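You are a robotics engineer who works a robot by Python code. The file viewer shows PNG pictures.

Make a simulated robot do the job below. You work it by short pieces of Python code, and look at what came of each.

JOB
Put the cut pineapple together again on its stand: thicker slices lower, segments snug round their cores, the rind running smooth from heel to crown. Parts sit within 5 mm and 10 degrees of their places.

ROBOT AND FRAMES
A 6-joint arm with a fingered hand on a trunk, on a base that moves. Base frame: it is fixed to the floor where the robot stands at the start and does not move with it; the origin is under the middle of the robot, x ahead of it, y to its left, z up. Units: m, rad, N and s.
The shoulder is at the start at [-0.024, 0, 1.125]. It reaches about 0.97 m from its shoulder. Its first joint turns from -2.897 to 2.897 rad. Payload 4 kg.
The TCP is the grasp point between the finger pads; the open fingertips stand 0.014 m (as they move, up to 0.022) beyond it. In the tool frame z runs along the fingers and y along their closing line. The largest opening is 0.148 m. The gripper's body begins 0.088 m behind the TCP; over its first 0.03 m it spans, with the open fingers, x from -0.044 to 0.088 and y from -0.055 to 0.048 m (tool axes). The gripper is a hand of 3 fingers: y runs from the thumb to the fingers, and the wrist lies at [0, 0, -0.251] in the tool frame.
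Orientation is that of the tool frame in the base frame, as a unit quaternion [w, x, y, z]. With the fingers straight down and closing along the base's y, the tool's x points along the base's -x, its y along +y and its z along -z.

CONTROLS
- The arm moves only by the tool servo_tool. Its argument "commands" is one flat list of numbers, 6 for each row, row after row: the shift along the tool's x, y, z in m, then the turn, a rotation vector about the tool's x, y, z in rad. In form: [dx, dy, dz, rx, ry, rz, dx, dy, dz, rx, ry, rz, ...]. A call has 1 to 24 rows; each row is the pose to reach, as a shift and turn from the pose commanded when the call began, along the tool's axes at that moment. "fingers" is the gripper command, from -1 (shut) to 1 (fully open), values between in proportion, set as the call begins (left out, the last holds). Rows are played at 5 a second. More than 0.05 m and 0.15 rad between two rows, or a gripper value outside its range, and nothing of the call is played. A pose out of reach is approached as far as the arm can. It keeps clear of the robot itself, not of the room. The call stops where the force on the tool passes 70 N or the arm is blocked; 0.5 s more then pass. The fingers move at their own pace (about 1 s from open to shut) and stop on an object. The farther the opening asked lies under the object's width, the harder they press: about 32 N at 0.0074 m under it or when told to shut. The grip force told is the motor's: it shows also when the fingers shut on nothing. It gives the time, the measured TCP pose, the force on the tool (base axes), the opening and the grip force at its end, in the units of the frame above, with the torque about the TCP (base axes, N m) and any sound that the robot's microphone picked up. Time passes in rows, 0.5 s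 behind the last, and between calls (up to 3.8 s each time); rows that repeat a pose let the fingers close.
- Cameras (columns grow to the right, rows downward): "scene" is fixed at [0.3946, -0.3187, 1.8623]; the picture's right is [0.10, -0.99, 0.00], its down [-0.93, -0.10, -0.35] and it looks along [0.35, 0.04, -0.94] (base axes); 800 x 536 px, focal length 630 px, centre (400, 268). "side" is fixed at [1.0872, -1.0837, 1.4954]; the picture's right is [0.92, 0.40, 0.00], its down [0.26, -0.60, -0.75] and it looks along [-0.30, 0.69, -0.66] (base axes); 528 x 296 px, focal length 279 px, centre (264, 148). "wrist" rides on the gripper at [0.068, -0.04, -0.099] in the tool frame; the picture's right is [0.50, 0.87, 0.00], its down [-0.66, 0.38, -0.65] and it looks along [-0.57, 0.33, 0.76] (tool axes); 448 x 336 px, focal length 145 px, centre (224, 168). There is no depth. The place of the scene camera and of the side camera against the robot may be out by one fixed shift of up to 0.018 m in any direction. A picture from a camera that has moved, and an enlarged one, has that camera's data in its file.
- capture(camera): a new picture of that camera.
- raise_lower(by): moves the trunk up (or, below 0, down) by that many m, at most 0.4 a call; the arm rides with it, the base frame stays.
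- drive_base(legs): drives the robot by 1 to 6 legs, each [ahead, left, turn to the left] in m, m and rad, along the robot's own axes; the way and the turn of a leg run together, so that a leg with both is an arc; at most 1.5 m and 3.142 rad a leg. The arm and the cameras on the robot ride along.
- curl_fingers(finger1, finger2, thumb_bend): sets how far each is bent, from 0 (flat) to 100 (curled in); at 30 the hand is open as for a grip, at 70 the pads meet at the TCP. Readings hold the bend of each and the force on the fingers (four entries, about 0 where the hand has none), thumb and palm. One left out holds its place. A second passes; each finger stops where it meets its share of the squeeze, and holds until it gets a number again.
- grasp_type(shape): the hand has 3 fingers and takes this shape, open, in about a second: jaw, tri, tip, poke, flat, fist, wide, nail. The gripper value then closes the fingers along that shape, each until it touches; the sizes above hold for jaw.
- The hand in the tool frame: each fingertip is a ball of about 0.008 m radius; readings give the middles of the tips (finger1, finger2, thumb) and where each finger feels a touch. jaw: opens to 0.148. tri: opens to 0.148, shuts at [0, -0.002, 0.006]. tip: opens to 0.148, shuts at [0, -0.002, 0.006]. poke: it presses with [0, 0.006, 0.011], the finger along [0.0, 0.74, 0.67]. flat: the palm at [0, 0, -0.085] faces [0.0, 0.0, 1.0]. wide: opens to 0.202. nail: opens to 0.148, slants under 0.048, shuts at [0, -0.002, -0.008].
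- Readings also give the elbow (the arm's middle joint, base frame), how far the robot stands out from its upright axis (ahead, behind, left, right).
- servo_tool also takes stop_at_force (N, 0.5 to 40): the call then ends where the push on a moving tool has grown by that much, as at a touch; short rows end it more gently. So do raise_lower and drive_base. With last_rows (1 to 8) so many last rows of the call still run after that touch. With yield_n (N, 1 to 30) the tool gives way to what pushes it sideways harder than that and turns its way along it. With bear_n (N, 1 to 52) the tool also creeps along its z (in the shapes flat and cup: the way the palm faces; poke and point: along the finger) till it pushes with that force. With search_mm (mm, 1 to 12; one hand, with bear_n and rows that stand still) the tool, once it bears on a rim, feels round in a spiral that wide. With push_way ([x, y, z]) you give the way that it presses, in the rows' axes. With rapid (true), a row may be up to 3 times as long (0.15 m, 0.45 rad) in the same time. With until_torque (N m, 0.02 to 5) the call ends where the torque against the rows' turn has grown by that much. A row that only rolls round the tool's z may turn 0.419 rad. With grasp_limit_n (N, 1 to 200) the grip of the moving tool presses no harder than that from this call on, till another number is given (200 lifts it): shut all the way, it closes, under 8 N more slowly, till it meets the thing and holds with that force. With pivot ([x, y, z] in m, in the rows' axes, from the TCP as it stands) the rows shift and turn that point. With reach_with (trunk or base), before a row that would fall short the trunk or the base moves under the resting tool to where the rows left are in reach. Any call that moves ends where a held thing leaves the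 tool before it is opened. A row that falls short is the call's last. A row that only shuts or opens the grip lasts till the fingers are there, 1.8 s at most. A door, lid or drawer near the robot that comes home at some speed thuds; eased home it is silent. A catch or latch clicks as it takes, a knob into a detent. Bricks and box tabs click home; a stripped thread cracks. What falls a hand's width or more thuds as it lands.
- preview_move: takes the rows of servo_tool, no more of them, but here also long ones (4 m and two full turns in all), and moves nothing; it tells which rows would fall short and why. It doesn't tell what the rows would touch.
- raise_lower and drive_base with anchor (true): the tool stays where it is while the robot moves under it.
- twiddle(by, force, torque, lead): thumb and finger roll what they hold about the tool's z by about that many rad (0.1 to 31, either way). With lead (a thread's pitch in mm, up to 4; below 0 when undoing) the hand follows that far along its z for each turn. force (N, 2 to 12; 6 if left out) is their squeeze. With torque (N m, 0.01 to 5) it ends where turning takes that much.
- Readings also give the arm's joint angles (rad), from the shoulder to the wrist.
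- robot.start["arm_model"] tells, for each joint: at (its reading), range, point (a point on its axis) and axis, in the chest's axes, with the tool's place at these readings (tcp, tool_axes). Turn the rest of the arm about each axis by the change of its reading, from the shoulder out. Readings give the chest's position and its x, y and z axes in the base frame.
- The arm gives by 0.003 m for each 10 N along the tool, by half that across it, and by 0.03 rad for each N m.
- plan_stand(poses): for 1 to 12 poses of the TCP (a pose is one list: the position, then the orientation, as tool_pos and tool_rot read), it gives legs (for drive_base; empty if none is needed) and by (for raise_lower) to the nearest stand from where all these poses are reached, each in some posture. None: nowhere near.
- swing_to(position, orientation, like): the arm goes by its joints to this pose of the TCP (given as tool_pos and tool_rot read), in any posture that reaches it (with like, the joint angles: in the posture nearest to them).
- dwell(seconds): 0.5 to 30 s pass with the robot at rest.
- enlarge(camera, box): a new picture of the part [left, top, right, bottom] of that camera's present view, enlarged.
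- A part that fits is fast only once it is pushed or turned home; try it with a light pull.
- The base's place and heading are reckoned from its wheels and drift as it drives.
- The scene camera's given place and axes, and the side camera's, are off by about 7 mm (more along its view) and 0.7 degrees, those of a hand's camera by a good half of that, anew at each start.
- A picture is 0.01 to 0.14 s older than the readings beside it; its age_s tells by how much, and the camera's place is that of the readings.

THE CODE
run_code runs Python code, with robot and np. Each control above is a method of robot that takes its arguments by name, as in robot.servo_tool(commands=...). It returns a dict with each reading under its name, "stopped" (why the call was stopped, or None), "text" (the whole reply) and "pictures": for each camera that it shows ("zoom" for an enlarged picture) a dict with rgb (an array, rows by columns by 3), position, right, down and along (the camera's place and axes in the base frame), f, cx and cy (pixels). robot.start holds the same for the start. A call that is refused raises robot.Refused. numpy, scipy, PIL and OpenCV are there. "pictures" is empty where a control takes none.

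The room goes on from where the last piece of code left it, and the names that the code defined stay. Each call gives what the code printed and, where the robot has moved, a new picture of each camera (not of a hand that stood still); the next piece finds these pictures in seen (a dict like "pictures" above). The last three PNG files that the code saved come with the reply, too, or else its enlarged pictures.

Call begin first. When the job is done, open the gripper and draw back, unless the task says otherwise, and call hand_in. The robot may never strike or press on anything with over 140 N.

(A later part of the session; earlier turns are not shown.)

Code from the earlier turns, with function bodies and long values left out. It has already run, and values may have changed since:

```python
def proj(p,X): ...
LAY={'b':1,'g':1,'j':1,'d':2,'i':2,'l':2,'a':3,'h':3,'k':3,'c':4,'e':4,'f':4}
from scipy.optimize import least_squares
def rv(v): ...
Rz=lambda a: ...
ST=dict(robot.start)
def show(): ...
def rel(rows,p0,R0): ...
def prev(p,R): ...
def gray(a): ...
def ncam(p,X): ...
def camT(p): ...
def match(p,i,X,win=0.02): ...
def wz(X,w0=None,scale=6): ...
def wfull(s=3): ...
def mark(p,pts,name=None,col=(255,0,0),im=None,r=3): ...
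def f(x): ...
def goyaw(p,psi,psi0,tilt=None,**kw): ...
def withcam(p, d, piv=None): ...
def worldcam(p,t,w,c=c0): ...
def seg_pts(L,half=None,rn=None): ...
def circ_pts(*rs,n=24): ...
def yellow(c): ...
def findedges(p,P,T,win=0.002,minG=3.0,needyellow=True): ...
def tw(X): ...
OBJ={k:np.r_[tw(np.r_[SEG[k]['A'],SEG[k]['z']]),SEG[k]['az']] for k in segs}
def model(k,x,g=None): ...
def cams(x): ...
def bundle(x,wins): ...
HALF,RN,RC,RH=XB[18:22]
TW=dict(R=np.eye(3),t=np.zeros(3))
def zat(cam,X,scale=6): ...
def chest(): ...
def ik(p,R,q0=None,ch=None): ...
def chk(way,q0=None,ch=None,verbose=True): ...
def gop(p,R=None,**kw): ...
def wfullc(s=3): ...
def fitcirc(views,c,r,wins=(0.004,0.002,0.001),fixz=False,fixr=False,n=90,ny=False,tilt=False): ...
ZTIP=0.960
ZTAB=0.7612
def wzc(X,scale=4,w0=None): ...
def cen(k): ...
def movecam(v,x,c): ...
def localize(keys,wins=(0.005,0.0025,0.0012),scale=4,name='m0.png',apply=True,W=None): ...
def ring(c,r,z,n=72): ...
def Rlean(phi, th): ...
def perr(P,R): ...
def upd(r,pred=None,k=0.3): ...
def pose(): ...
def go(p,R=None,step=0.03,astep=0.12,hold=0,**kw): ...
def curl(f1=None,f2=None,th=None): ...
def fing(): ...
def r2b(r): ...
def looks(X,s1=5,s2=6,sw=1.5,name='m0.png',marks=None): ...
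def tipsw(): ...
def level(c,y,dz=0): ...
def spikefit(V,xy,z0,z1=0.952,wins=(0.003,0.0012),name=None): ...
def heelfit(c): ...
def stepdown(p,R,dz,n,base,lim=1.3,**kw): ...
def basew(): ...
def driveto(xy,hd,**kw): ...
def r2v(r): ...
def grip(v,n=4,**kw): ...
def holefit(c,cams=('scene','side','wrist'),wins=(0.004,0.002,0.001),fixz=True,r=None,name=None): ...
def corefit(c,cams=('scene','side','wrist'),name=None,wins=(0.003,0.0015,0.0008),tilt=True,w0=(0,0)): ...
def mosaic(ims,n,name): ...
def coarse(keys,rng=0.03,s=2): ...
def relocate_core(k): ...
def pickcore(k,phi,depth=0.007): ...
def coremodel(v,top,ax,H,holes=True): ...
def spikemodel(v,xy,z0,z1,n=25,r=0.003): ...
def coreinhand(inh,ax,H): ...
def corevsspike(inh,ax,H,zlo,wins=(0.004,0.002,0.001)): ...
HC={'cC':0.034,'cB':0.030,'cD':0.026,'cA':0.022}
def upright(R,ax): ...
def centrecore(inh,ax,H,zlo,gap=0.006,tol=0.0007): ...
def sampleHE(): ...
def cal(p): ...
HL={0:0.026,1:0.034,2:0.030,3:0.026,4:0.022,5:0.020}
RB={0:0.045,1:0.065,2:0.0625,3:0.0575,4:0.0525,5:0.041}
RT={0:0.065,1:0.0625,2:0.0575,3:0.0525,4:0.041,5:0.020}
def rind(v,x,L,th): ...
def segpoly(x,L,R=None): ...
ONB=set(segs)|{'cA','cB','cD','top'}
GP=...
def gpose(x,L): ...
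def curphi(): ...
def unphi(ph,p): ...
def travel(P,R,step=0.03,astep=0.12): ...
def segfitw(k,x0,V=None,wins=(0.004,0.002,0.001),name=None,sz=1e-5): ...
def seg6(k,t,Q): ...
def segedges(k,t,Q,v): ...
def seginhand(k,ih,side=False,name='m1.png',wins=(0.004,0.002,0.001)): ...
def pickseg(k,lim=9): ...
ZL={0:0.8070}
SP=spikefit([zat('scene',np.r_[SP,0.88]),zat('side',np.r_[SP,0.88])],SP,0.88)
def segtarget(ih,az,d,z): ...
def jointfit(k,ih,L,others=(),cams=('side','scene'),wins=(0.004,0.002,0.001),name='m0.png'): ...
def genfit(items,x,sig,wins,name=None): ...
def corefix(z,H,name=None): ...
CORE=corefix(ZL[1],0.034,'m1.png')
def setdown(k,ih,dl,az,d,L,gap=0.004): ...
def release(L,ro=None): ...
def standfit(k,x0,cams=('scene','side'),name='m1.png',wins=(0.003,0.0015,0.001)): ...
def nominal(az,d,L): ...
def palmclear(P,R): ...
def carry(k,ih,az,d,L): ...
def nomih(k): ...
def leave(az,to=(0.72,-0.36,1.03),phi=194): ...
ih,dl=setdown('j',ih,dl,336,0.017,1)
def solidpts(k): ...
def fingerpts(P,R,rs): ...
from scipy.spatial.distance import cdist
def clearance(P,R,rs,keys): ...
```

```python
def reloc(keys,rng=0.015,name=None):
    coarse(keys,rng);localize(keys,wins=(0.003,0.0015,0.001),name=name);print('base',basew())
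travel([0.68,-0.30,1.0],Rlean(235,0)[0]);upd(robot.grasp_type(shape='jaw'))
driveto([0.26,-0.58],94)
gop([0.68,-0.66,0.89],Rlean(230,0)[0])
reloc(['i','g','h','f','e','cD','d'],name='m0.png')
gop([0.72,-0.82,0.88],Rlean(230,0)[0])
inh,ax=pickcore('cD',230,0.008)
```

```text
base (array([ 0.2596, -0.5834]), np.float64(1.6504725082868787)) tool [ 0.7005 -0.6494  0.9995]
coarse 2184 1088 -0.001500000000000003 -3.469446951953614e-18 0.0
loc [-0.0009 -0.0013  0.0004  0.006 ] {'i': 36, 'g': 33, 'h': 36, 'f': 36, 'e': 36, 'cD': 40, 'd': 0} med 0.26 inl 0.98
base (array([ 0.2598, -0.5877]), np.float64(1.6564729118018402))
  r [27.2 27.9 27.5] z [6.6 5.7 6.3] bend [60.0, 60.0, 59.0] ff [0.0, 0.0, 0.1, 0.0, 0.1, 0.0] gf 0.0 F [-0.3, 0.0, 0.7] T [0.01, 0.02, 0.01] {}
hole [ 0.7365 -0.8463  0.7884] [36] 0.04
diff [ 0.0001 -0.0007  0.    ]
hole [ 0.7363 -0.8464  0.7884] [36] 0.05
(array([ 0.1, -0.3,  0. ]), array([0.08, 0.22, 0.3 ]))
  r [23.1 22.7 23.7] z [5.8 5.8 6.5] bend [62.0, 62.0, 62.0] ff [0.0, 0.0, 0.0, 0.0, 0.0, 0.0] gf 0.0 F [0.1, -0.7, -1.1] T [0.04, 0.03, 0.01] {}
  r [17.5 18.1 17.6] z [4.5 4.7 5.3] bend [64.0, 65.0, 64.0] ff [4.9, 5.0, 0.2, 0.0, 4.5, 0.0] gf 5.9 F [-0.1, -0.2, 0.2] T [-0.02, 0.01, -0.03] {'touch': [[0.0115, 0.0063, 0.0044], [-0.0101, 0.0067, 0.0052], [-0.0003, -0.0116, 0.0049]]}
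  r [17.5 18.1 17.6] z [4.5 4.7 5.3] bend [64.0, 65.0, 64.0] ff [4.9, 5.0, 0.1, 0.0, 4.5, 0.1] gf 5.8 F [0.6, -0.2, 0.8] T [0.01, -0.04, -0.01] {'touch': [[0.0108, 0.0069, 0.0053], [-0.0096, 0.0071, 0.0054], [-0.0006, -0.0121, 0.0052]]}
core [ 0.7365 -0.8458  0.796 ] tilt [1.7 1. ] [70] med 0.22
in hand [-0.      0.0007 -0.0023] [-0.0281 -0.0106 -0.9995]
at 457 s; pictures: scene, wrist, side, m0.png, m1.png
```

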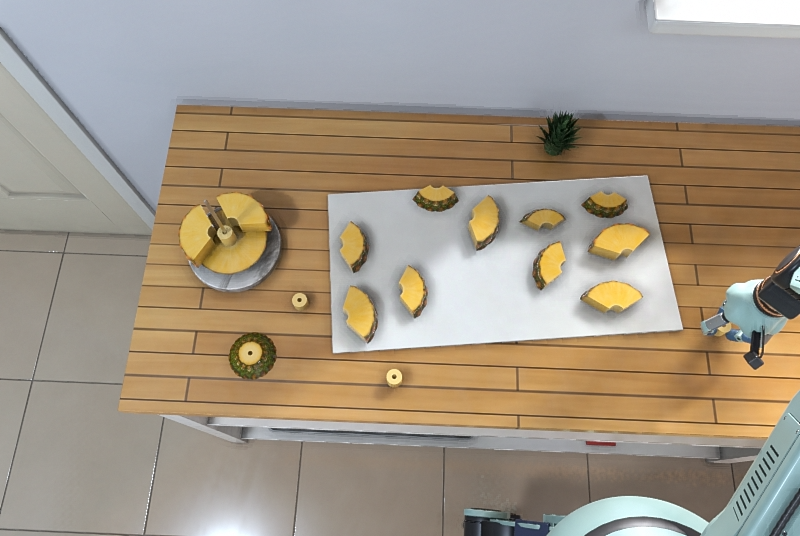

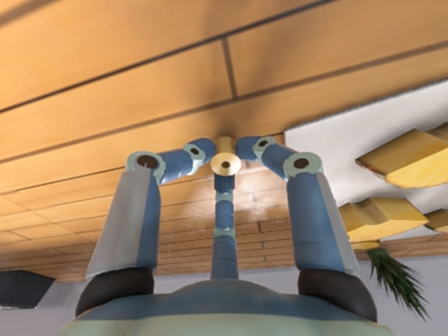

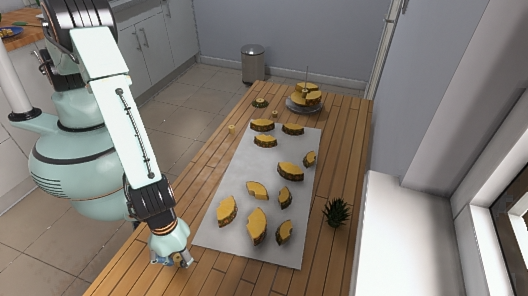

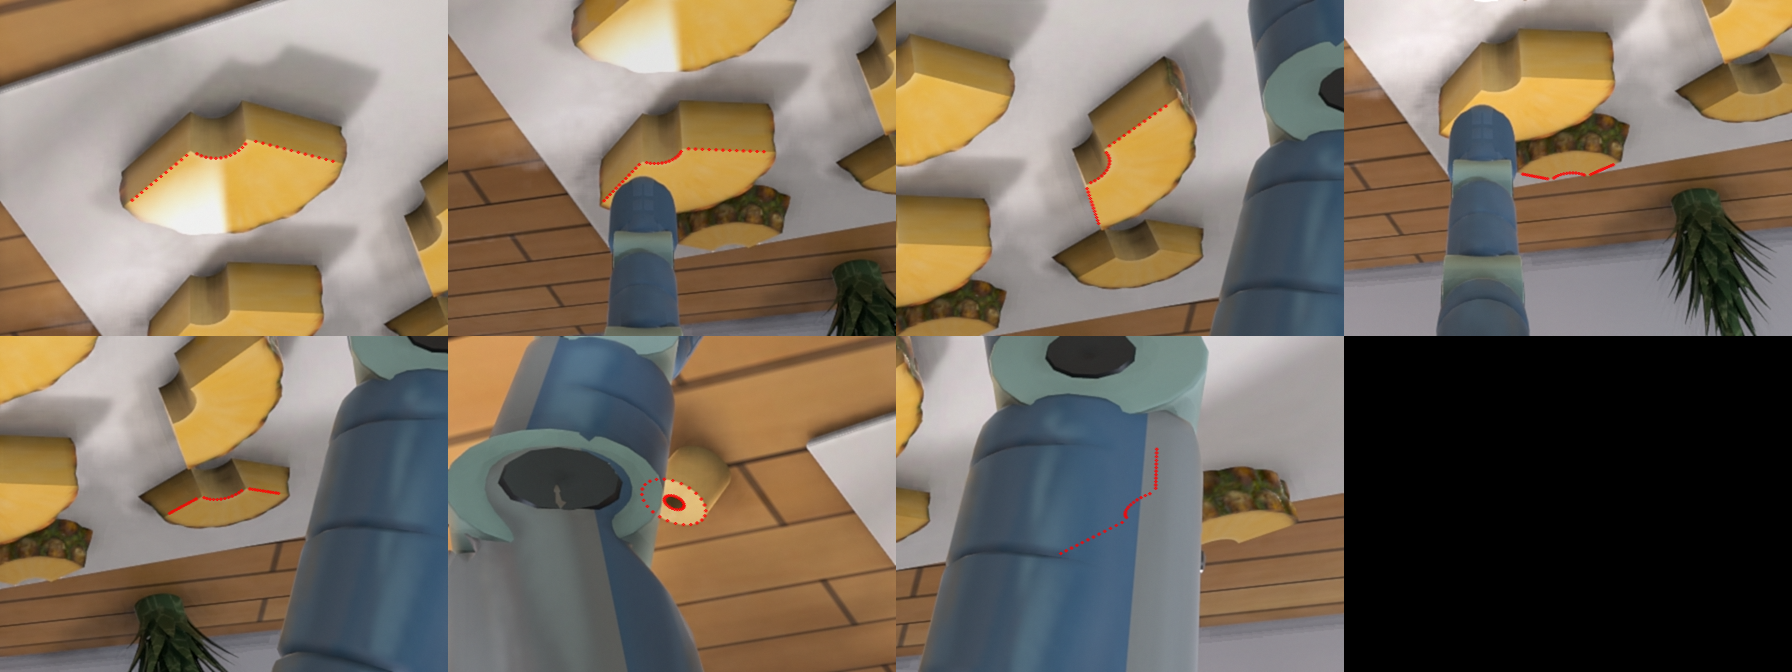

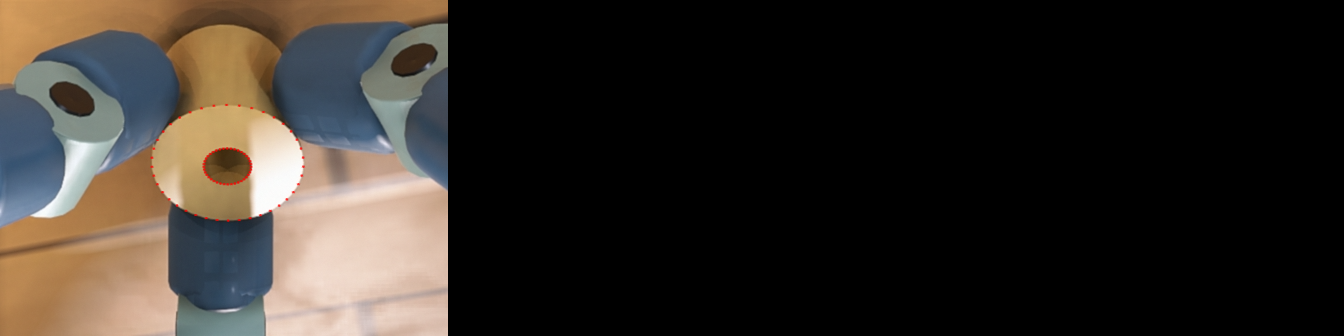

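```python
def putcore(k,inh,ax,xy,zs,phi):
    H=HC[k];R=upright(Rlean(phi,0)[0],ax);tg=np.r_[xy,zs+H]
    go(pose()[0]+[0,0,0.06],step=0.02);travel(tg-R@inh+[0,0,0.07],R);go(tg-R@inh+[0,0,0.004],R,step=0.01)
    p,R=pose();assert not stepdown(p,R,0.001,8,np.array([0,0,-0.1]),lim=0.9)
    grip(r2v(0.028),4);go(pose()[0]+[0,0,0.04],R,step=0.01)
    OBJ[k][:3]=holefit(tg,('wrist','side'))
inh,ax=coreinhand(inh,ax,HC['cD'])
putcore('cD',inh,ax,[0.61,-0.41],ZTAB+0.0005,230)
def pickseg(k,lim=9,ex=0.009):
    L=LAY[k];g=GP[L];x=OBJ[k].copy();P,R=gpose(x,L)
    if pose()[0][2]<0.87:go(np.r_[pose()[0][:2],0.88])
    travel(np.r_[P[:2],max(0.88,min(pose()[0][2],1.0))],R)
    grip(r2v(g['r']+ex),3)
    gop(P+[0,0,0.035],R,step=0.02)
    x=segfitw(k,x,wins=(0.006,0.003,0.0015,0.001));assert np.linalg.norm(x[:2]-OBJ[k][:2])<0.007
    P,R=gpose(x,L);go(P+[0,0,0.025],R,step=0.005);go(P,R,step=0.004,stop_at_force=3);assert not ST['stopped']
    x=segfitw(k,x,name='m2.png');P2,R=gpose(x,L)
    if np.linalg.norm(P2-pose()[0])>0.0008:go(P2,R,step=0.002)
    if ex>0.0075:grip(r2v(g['r']+0.004),4,grasp_limit_n=lim)
    grip(r2v(g['r']-0.008),8,grasp_limit_n=lim)
    p,R=pose();ih=(R.T@(x[:3]-p),R.T@Rz(x[3]))
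    go(p+[0,0,0.008],R,step=0.002,hold=4);fing();print(ST['mean force'])
    ONB.discard(k);seginhand(k,ih);return ih
ih=pickseg('g',ex=0.0065)
```

```text
inhand [-0.0004  0.0009 -0.0017] [-0.0088 -0.0014 -1.    ] n [64] med 0.30 inl 0.94
1 z 0.7899 dF [-0.1 -0.2 -0.1] [5.3, 5.1, 0.0, 0.0, 3.9, 0.1]
2 z 0.7890 dF [0.1 0.1 0.2] [5.2, 5.2, 0.0, 0.1, 3.8, 0.0]
3 z 0.7878 dF [-0.  -0.   0.2] [5.2, 5.0, 0.0, 0.0, 3.6, 0.0]
4 z 0.7868 dF [ 0.3 -0.2  0. ] [5.0, 4.9, 0.0, 0.0, 3.5, 0.0]
5 z 0.7856 dF [ 0.  -0.1  0.1] [5.1, 4.7, 0.0, 0.1, 3.6, 0.0]
6 z 0.7847 dF [ 0.6 -0.1  1.1] [5.3, 4.8, 0.0, 0.1, 3.8, 0.0]
  r [27.8 27.6 27.8] z [5.2 5.7 6.2] bend [60.0, 59.0, 59.0] ff [0.1, 0.1, 0.1, 0.0, 0.1, 0.1] gf 0.1 F [-0.1, 0.4, -0.9] T [0.0, 0.02, 0.01] {}
hole [ 0.6095 -0.4107  0.7877] [36, 36] 0.25
  r [45.5 45.  45.5] z [4.5 5.9 6.1] bend [50.0, 50.0, 50.0] ff [0.0, 0.1, 0.0, 0.0, 0.0, 0.1] gf 0.1 F [0.2, -0.2, -0.3] T [-0.01, -0.01, -0.02] {}
g [ 0.8443 -0.6822  0.802  18.8947] moved [-0.3 -0.3  0.   0.1] n [36] med 0.06 inl 1.00
g [ 0.8448 -0.6827  0.802  18.9203] moved [ 0.6 -0.5  0.   0. ] n [31] med 0.15 inl 1.00
  r [36.8 37.2 38. ] z [5.3 5.  6.7] bend [54.0, 54.0, 54.0] ff [5.9, 5.5, 0.0, 0.1, 7.0, 0.1] gf 9.4 F [0.3, -0.1, 0.4] T [0.01, -0.01, -0.01] {'touch': [[0.0288, 0.0145, 0.0051], [-0.0288, 0.0132, 0.0059], [0.0004, -0.0318, 0.0065]]}
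  r [37.6 37.2 38. ] z [4.7 5.  6.7] bend [54.0, 55.0, 54.0] ff [6.2, 5.2, 0.0, 0.1, 7.5, 0.1] gf 8.5 F [0.0, 0.0, -1.3] T [0.01, -0.04, 0.0] {'touch': [[0.0293, 0.0131, 0.0046], [-0.0294, 0.0125, 0.0048], [0.0012, -0.0333, 0.0073]]}
[0.29, 0.22, -1.72]
inhand shift mm [-1.2  2.  -3.3] rot deg [ 2.3  1.5 -1.8] normal [ 0.0247 -0.0405  0.9989] n [49] med 0.28 inl 0.88
at 490 s; pictures: scene, wrist, side, m2.png, m1.png
```

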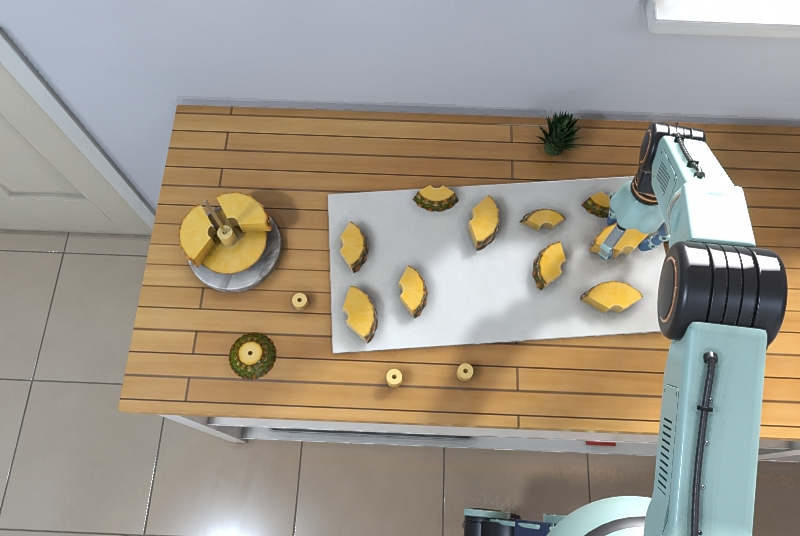

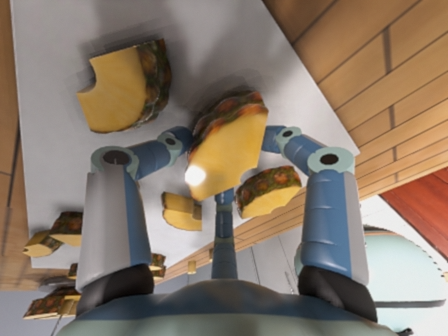

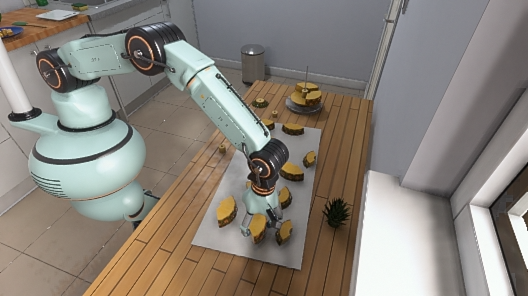

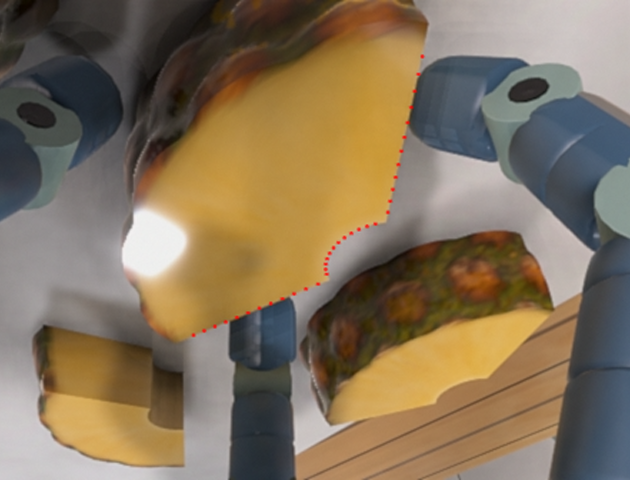

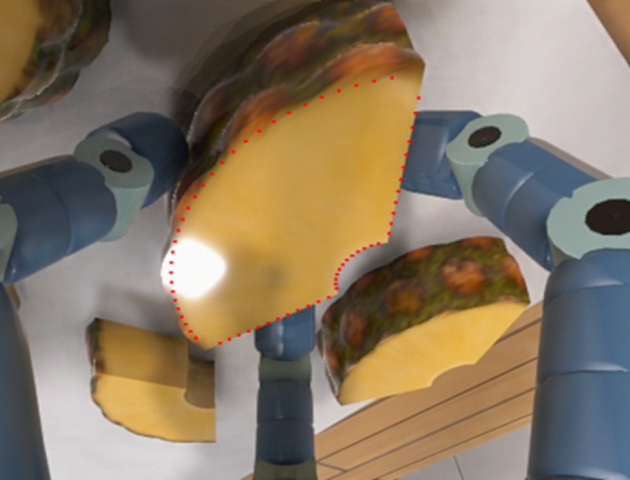

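```python
go(pose()[0]+[0,0,0.07],step=0.015)
R=Rlean(216,8)[0];travel([0.72,-0.68,0.89],R,step=0.02,astep=0.1)
driveto([0.238,-0.238],94);fing()
reloc(['k','l','a','d','c','h','e','cD'],name='m0.png')
```

```text
base (array([ 0.2397, -0.2413]), np.float64(1.6614729118018403)) tool [ 0.7015 -0.3298  0.8899]
  r [37.4 36.2 39. ] z [5.8 6.1 6.1] bend [55.0, 55.0, 53.0] ff [5.7, 4.7, 0.0, 0.1, 8.8, 0.0] gf 9.1 F [0.4, 0.1, -0.7] T [-0.01, -0.02, -0.02] {'touch': [[0.0305, 0.0119, 0.0044], [-0.0293, 0.0117, 0.004], [0.0008, -0.0324, 0.0073]]}
coarse 1923 895 0.0029999999999999957 -0.0030000000000000027 0.0
loc [ 0.0004  0.0003  0.002  -0.0056] {'k': 2, 'l': 36, 'a': 30, 'd': 2, 'c': 36, 'h': 18, 'e': 36, 'cD': 48} med 0.57 inl 0.72
base (array([ 0.2376, -0.2354]), np.float64(1.6558533233704964))
at 502 s; pictures: scene, wrist, side, m0.png
```

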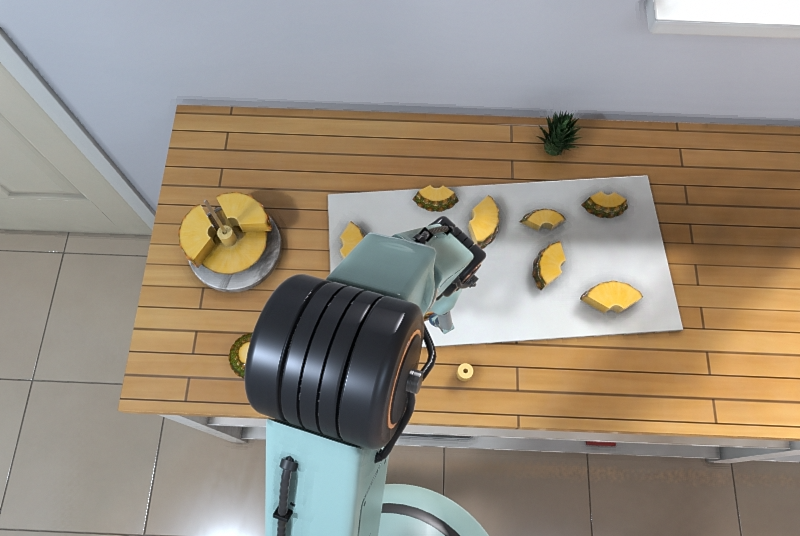

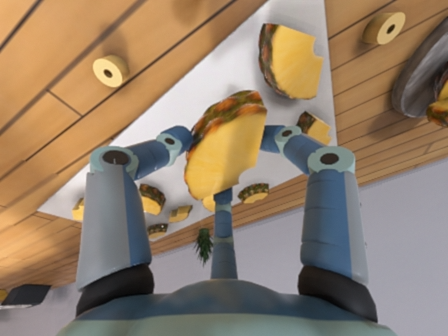

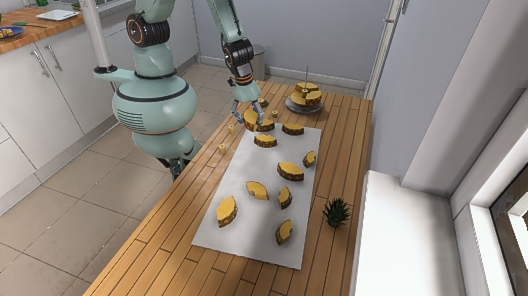

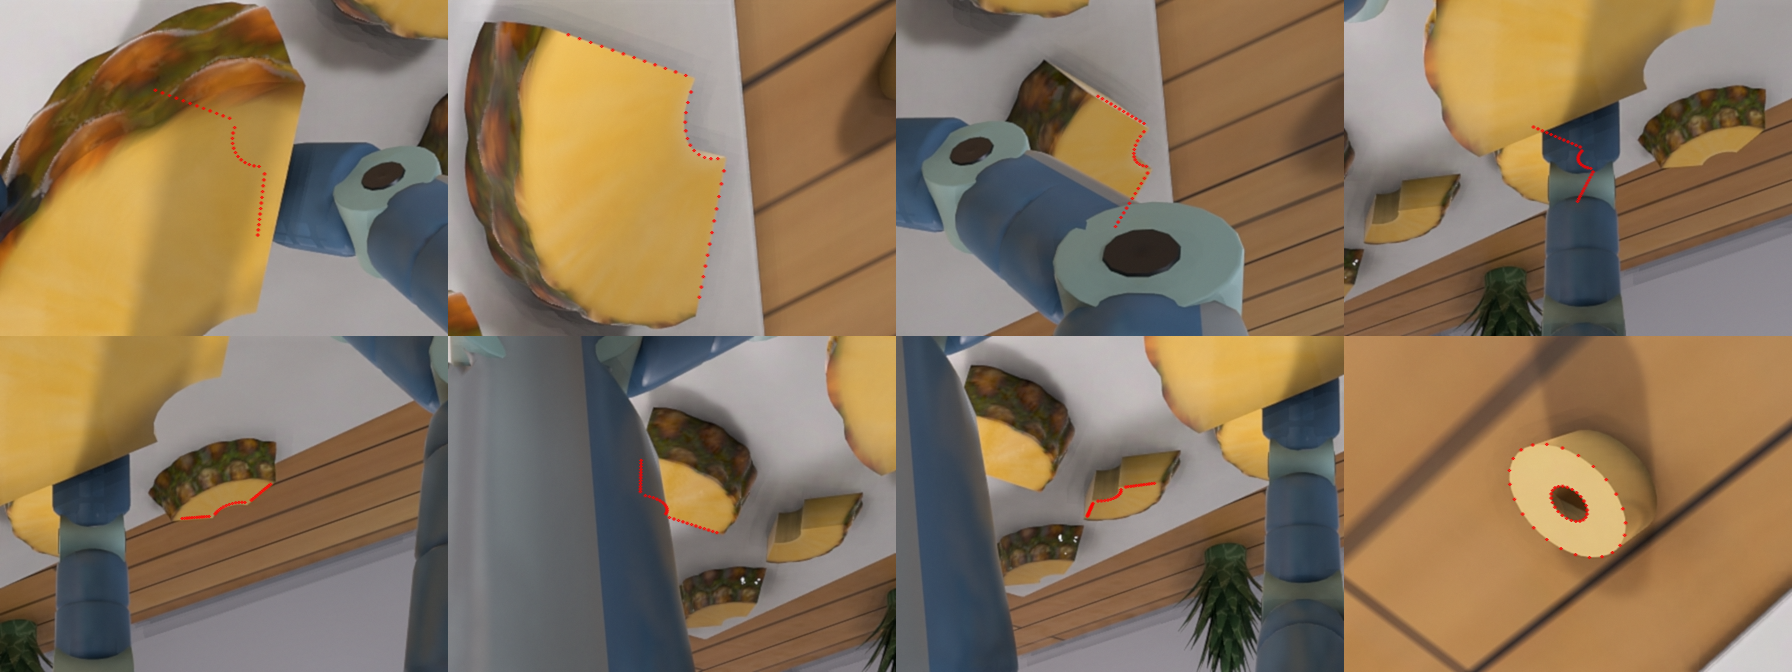

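```python
import inspect
def localize(keys,wins=(0.005,0.0025,0.0012),scale=4,name='m0.png',apply=True):
    TW['t'][2]=0
    w0=cal(robot.capture(camera='wrist')['pictures']['wrist'])
    V=[(k,wzc(cen(k),scale,w0)) for k in keys];V=[(k,v) for k,v in V if v is not None]
    c=pose()[0];x=np.zeros(4);M={k:model(k,OBJ[k]) for k,v in V}
    for win in wins:
        E=[findedges(movecam(v,x,c),*M[k],win=win) for k,v in V]
        f=lambda x:np.concatenate([((proj(movecam(v,x,c),M[k][0][i])-uv)*n).sum(1) for (k,v),(i,uv,n) in zip(V,E)]+[x*[30,30,2e4,300]])
        s=least_squares(f,x,loss='cauchy',f_scale=0.8,x_scale=[1e-3]*3+[3e-3]);x=s.x
    print('loc',x,{k:len(e[0]) for (k,v),e in zip(V,E)},'med %.2f inl %.2f'%(np.median(abs(s.fun[:-4])),np.mean(abs(s.fun[:-4])<1.5)))
    if name:mosaic([mark(movecam(v,x,c),M[k][0],r=1) for k,v in V],4,name)
    x[2]=0
    if apply:
        Q=Rz(np.degrees(x[3]));TW['t']=c+Q@(TW['t']-c)+x[:3];TW['R']=Q@TW['R']
    return x
localize(['l','a','c','h','e','cD','cA'],wins=(0.003,0.0015,0.001),name=None)
ih,dl=carry('g',ih,216.5,0.018,1)
P,R=segtarget(ih,216.5,0.018,ZL[1]);print(clearance(P,R,[0.042]*3,['b','j']))
```

```text
loc [-0.0002 -0.0004  0.0015  0.004 ] {'l': 21, 'a': 30, 'c': 36, 'h': 17, 'e': 36, 'cD': 48, 'cA': 48} med 0.51 inl 0.79
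spike [0.7961 0.0284 0.003 ] [50, 50] med 0.27
  r [37.1 36.2 39. ] z [5.4 6.1 6.1] bend [55.0, 55.0, 53.0] ff [6.2, 4.6, 0.0, 0.0, 8.9, 0.0] gf 9.6 F [0.2, 0.4, -1.1] T [0.02, -0.03, 0.0] {'touch': [[0.0299, 0.0116, 0.0051], [-0.0286, 0.0115, 0.005], [0.001, -0.0335, 0.0074]]}
shift [-1.1 -2.3 -1.8] [ 1.3 -2.1 -0.3] delta [ 0.4  2.9 -0.3 -0.5] n [53, 62, 29, 37, 24] med 0.48 inl 0.89
  az 216.4 out 26.7 lat -1.1 gap 9.9 normal [-0.041  -0.0244  0.9989] hand z [ 0.1117  0.0802 -0.9905]
palm clearance mm 6.3
[(3.5, 'b'), (3.7, 'j'), (84.0, 'b')]
at 517 s; pictures: scene, wrist, side, m0.png
```

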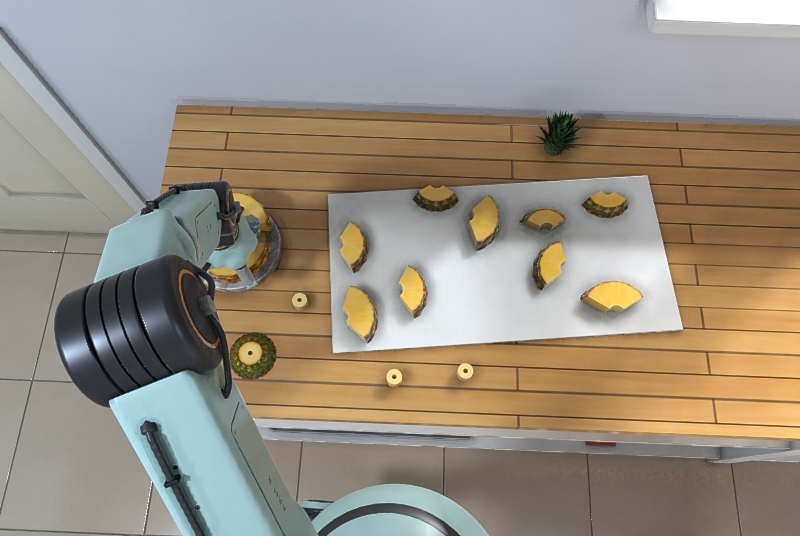

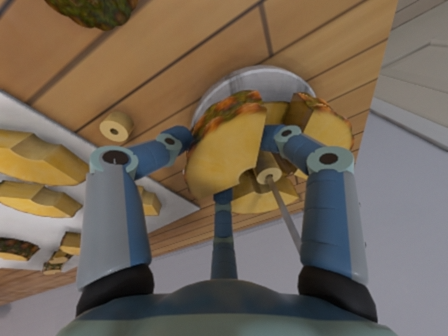

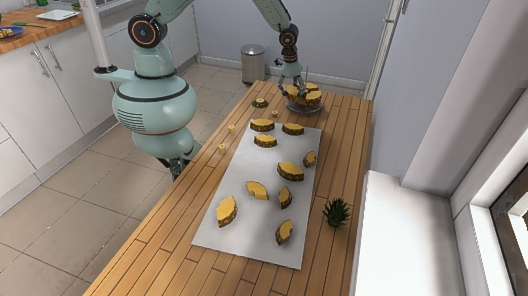

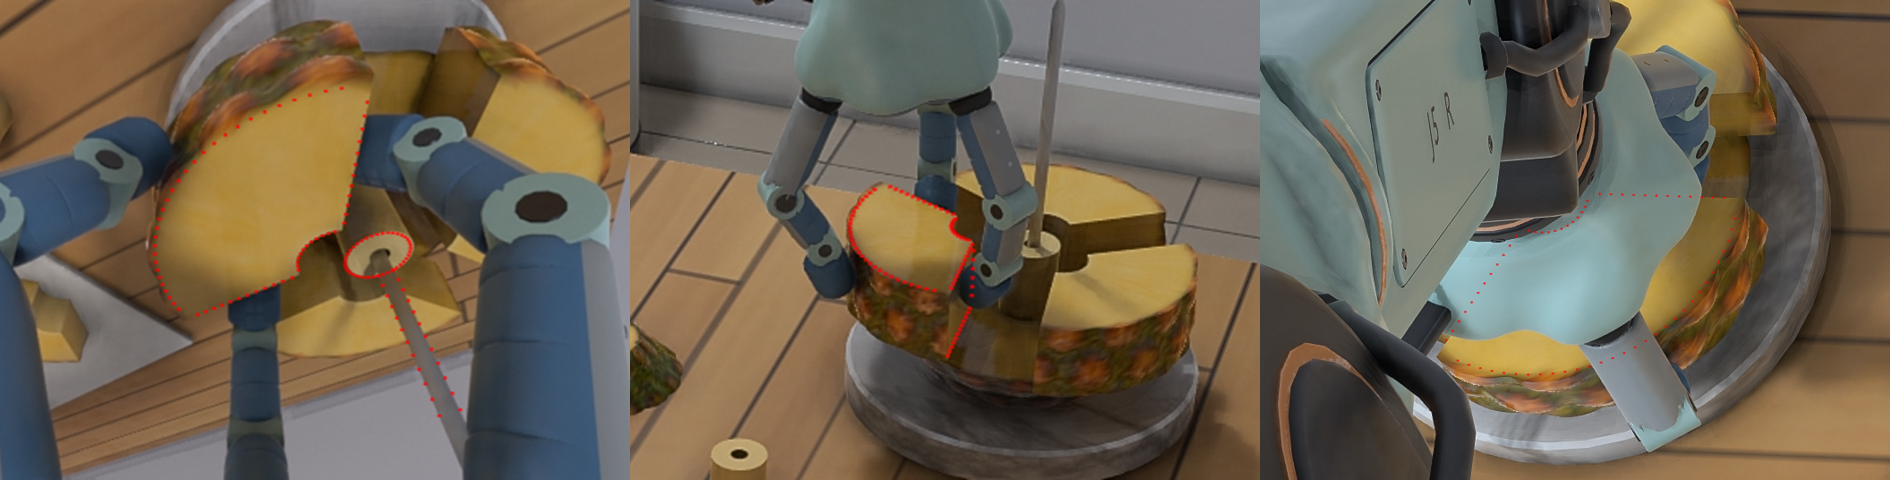

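```python
ih,dl=setdown('g',ih,dl,216.5,0.018,1)
release(1);leave(216.5,(0.70,-0.22,1.03),216)
standfit('b',OBJ['b'],name=None);standfit('j',OBJ['j'],name=None);standfit('g',nominal(216.5,0.018,1));
```

```text
shift [ 0.2 -0.3  0.1] [0.1 1.8 0.7] delta [-0.   2.1  0.5  1.1] n [47, 60, 14, 39, 22] med 0.47 inl 0.86
  az 217.0 out 18.5 lat 0.2 gap 4.7 normal [0.0301 0.0039 0.9995] hand z [ 0.0724  0.0508 -0.9961]
shift [-0.6  0.3  0.1] [ 0.5 -2.1 -0.4] delta [ 0.1  2.6 -0.8 -0.6] n [54, 60, 30, 38, 23] med 0.38 inl 0.85
  az 216.0 out 18.5 lat -0.7 gap 2.9 normal [-0.0338 -0.0075  0.9994] hand z [ 0.1003  0.0521 -0.9936]
shift [-0.8  0.2  0.8] [-0.1  0.4 -0.1] delta [ 1.7  1.2 -0.5 -0.6] n [50, 59, 24, 34, 17] med 0.43 inl 0.79
  az 216.6 out 18.4 lat 1.5 gap 5.0 normal [ 0.0063 -0.0049  1.    ] hand z [ 0.0661  0.0518 -0.9965]
F0 [ 0.   -0.03 -1.41] ff [6.2, 4.6, 0.0, 0.1, 8.9, 0.1]
1 [-0.1  0.2  0.2]; 2 [0.1 0.2 0.2]; 3 [ 0.1  0.  -0.3]; 4 [-0.2  0.1  0. ]; 5 [-0.2 -0.2 -0. ]; 6 [0.2 0.6 2.9]; 
  r [42.4 40.9 42.1] z [6.2 4.9 5.4] bend [52.0, 52.0, 51.0] ff [0.0, 0.0, 0.0, 0.0, 0.1, 0.1] gf 0.1 F [-0.4, 0.1, -0.1] T [-0.02, 0.01, 0.02] {}
  r [42.4 40.9 42.1] z [6.2 4.9 5.4] bend [52.0, 52.0, 51.0] ff [0.0, 0.0, 0.0, 0.0, 0.1, 0.1] gf 0.1 F [0.5, 0.5, -0.4] T [0.01, 0.0, 0.01] {}
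b az 96.4 out 15.7 lat -0.3 dz -0.4 n [36, 34] med 0.14 inl 1.00
j az 337.8 out 16.3 lat -1.9 dz -0.3 n [26, 36] med 0.17 inl 0.97
g az 216.1 out 16.3 lat 1.9 dz -0.6 n [3, 36] med 0.11 inl 0.95
at 539 s; pictures: scene, wrist, side, m0.png, m1.png
```

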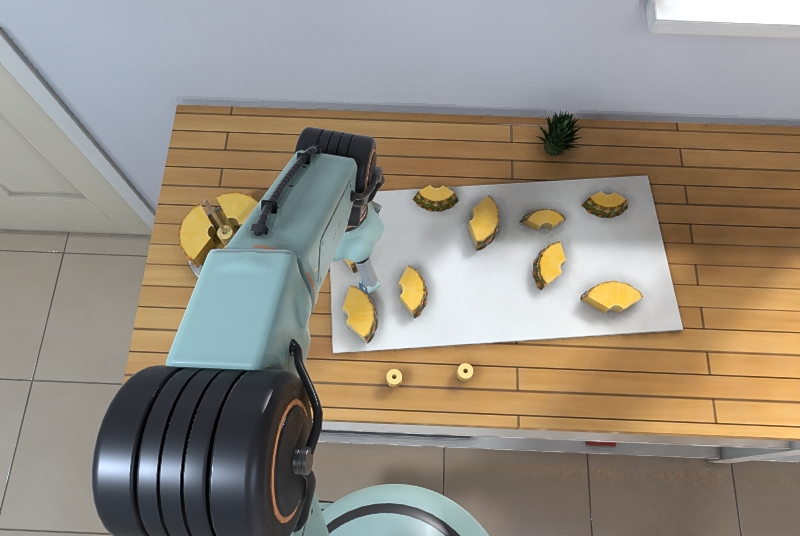

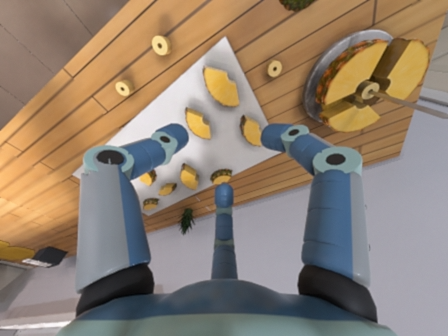

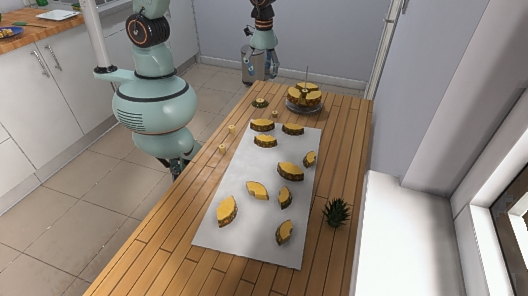

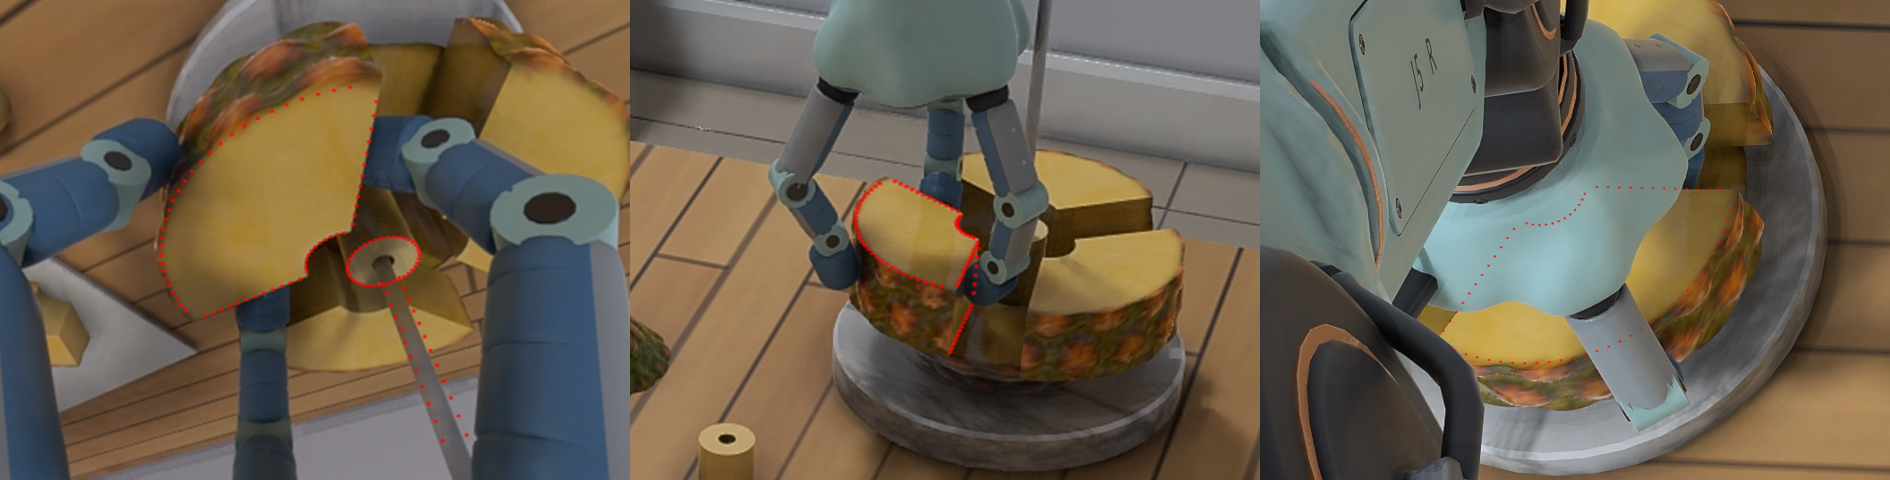

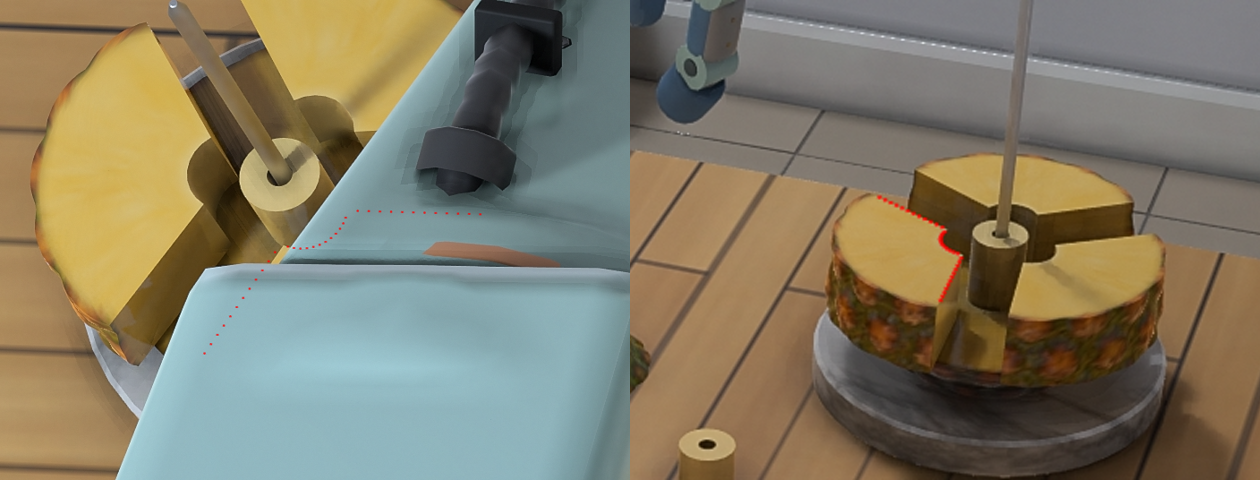

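```python
def parkview():
    p,R=pose()
    if p[2]<1.0:go(np.r_[p[:2],1.02],R,step=0.03)
    travel([0.70,-0.42,1.03],Rlean(np.clip(curphi(),60,300),0)[0],step=0.04)
def push(k,group,goal=-0.0002,r=0.030,hz=0.015,core='cC',cams=('scene','side')):
    L=LAY[k];x=OBJ[k].copy();R,u=Rlean(x[3],0)
    Rc=RB[L]+(RT[L]-RB[L])*0.6;rho=np.sqrt((Rc+0.0100)**2-(0.866*r)**2)+0.5*r
    zb=ZL[L]-HL[L]+hz+0.006;A=np.r_[x[:2],0]
    p,_=pose()
    if p[2]<1.0:go(np.r_[p[:2],1.02],step=0.03)
    travel(A+(rho+0.004)*u+[0,0,1.02],R);grip(r2v(r),2)
    gop(A+(rho-0.006)*u+[0,0,ZL[L]+0.055],R,step=0.02)
    OBJ[core][:3]=CORE;localize(list(group)+[core],wins=(0.004,0.002,0.001),scale=3,name='m2.png')
    go(A+(rho+0.005)*u+[0,0,ZL[L]+0.03],R,step=0.01);go(A+(rho+0.005)*u+[0,0,zb],R,step=0.005,stop_at_force=3);assert not ST['stopped']
    x=standfit(k,x,cams,name=None)
    tgt=SP+goal*u[:2]
    P=np.r_[x[:2],zb]+rho*u;D=np.r_[tgt-x[:2],0];n=np.linalg.norm(D)
    go(P+0.001*u,R,step=0.002)
    if n>0.006:P=P+D*0.55;xp=x+np.r_[D*0.5,0]
    else:xp=x.copy()
    for it in range(6):
        r_=go(P,R,step=0.0015,hold=3,stop_at_force=4);print('  F',r_.get('mean force'),r_['finger forces'])
        x=standfit(k,xp,cams,name='m1.png')
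        D=np.r_[tgt-x[:2],0];rem=-D@u
        if rem<0.0005 or r_['stopped'] or (rem<0.002 and r_.get('mean force',[0,0,0])@u>2.5):break
        lat=D+rem*u;nl=np.linalg.norm(lat)
        if nl>0.35*rem:lat*=0.35*rem/nl
        f=0.8 if rem>0.004 else 1.0
        D=(-rem*u+lat)*f;P=P+D;xp=x+np.r_[D,0]
    go(pose()[0]+0.012*u,R,step=0.004);go(pose()[0]+0.005*u+[0,0,0.05],R,step=0.02)
parkview();standfit('g',OBJ['g'],name=None);CORE=corefix(ZL[1],0.034)
push('g','bjg')
```

```text
g az 216.2 out 17.1 lat 2.4 dz -0.7 n [36, 36] med 0.20 inl 1.00
core off [-1.1 -0.8] n [79, 64] med 0.38 inl 0.85
  r [30.4 29.4 29.7] z [5.9 6.  5.5] bend [58.0, 58.0, 58.0] ff [0.1, 0.0, 0.1, 0.0, 0.0, 0.1] gf 0.1 F [0.1, -0.2, 1.2] T [-0.03, 0.0, -0.02] {}
loc [ 0.001   0.001  -0.0017 -0.001 ] {'b': 9, 'j': 28, 'g': 21, 'cC': 13} med 0.15 inl 0.99
g az 215.9 out 16.1 lat 1.6 dz -0.9 n [2, 34] med 0.07 inl 0.97
  F [-0.22, -0.17, -0.03] [0.2, 0.1, 0.1, 0.0, 0.0, 0.0]
g az 217.1 out 6.8 lat -0.1 dz -1.2 n [3, 30] med 0.06 inl 0.94
  F [-0.13, -0.31, -0.02] [0.2, 0.1, 0.1, 0.1, 0.1, 0.0]
g az 218.3 out 2.7 lat 3.5 dz 2.3 n [4, 30] med 0.15 inl 0.94
  F [-0.15, -0.83, 0.28] [0.0, 0.4, 0.0, 0.1, 0.0, 0.1]
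g az 216.8 out 1.3 lat 6.9 dz 3.3 n [5, 30] med 0.17 inl 0.97
  F [-1.14, -0.16, -0.18] [0.7, 0.7, 0.0, 0.0, 0.0, 0.1]
g az 217.1 out 1.9 lat 8.6 dz 4.1 n [5, 30] med 0.28 inl 0.97
  F [-1.67, -2.56, 0.68] [0.8, 2.5, 0.0, 0.1, 0.0, 0.0]
g az 217.0 out 1.5 lat 7.8 dz 3.7 n [8, 28] med 0.21 inl 0.92
at 560 s; pictures: scene, wrist, side, m2.png, m1.png
```

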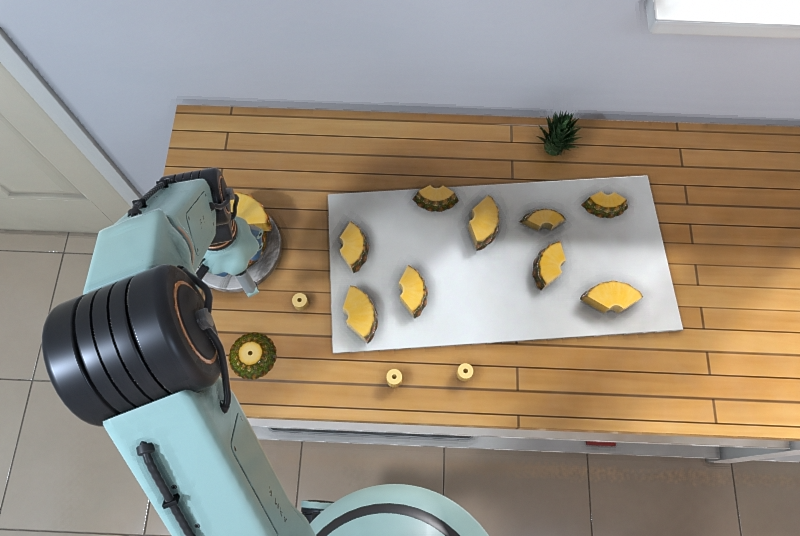

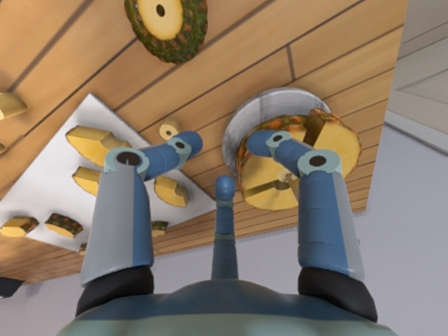

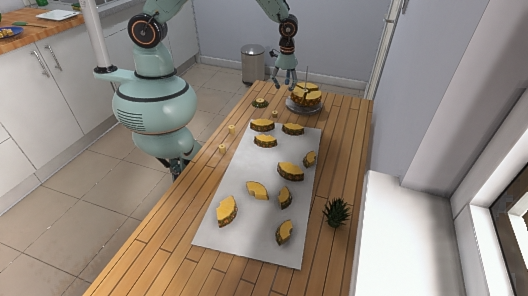

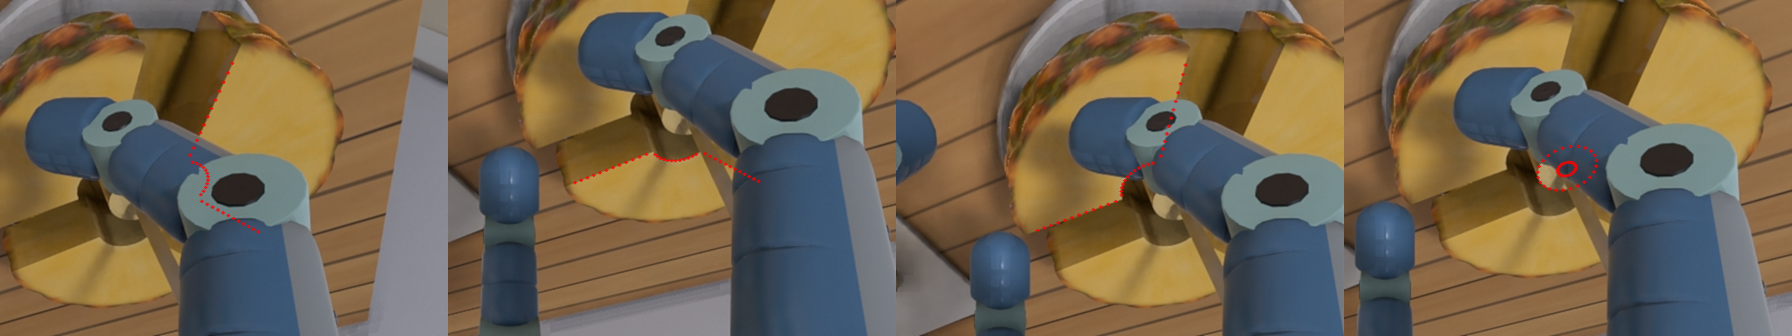

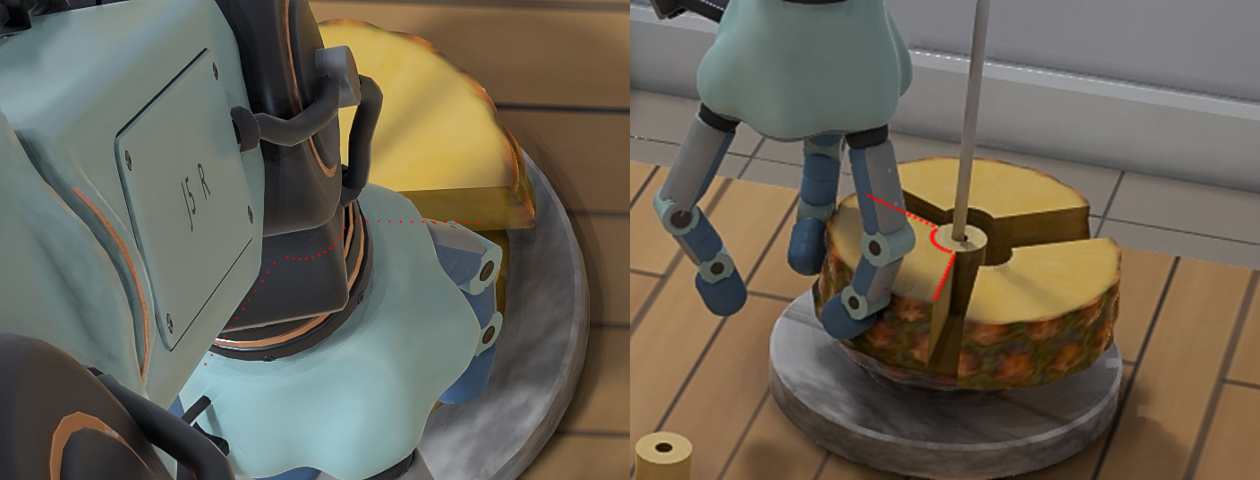

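```python
ZL={k:v-0.0004 for k,v in ZL.items()}
def standfit(k,x0,cams=('scene','side'),name='m1.png',wins=(0.003,0.0015,0.001),freez=False):
    L=LAY[k];x0=x0.copy();x0[2]=ZL[L];c=x0[:3]+Rz(x0[3])@[0.01,0,0];V=[zat(cm,c) for cm in cams]
    x,info=genfit([(v,lambda x:model(k,x),True) for v in V],x0,[0.004,0.004,0.001 if freez else 1e-6,4],wins,name)
    o=Rz(-x[3])@np.r_[x[:2]-SP,0];print(k,'az %.1f out %.1f lat %.1f dz %.1f'%(x[3],o[0]*1000,o[1]*1000,(x[2]-ZL[L])*1000),info);OBJ[k]=x;return x
parkview()
standfit('b',OBJ['b'],name=None);standfit('j',OBJ['j'],name=None);standfit('g',nominal(217,0,1));CORE=corefix(ZL[1],0.034)
spikefit([zat('scene',np.r_[SP,0.88]),zat('side',np.r_[SP,0.88])],SP,0.88)
```

```text
b az 96.4 out 15.7 lat -0.3 dz -0.0 n [36, 34] med 0.17 inl 1.00
j az 337.8 out 16.3 lat -1.9 dz 0.0 n [36, 36] med 0.16 inl 0.99
g az 215.8 out -1.1 lat 0.3 dz -0.0 n [36, 36] med 0.46 inl 0.99
core off [ 0.2 -0.1] n [48, 59] med 0.40 inl 0.86
spike [0.7962 0.0284 0.003 ] [50, 50] med 0.23
at 564 s; pictures: scene, wrist, side, m1.png
```

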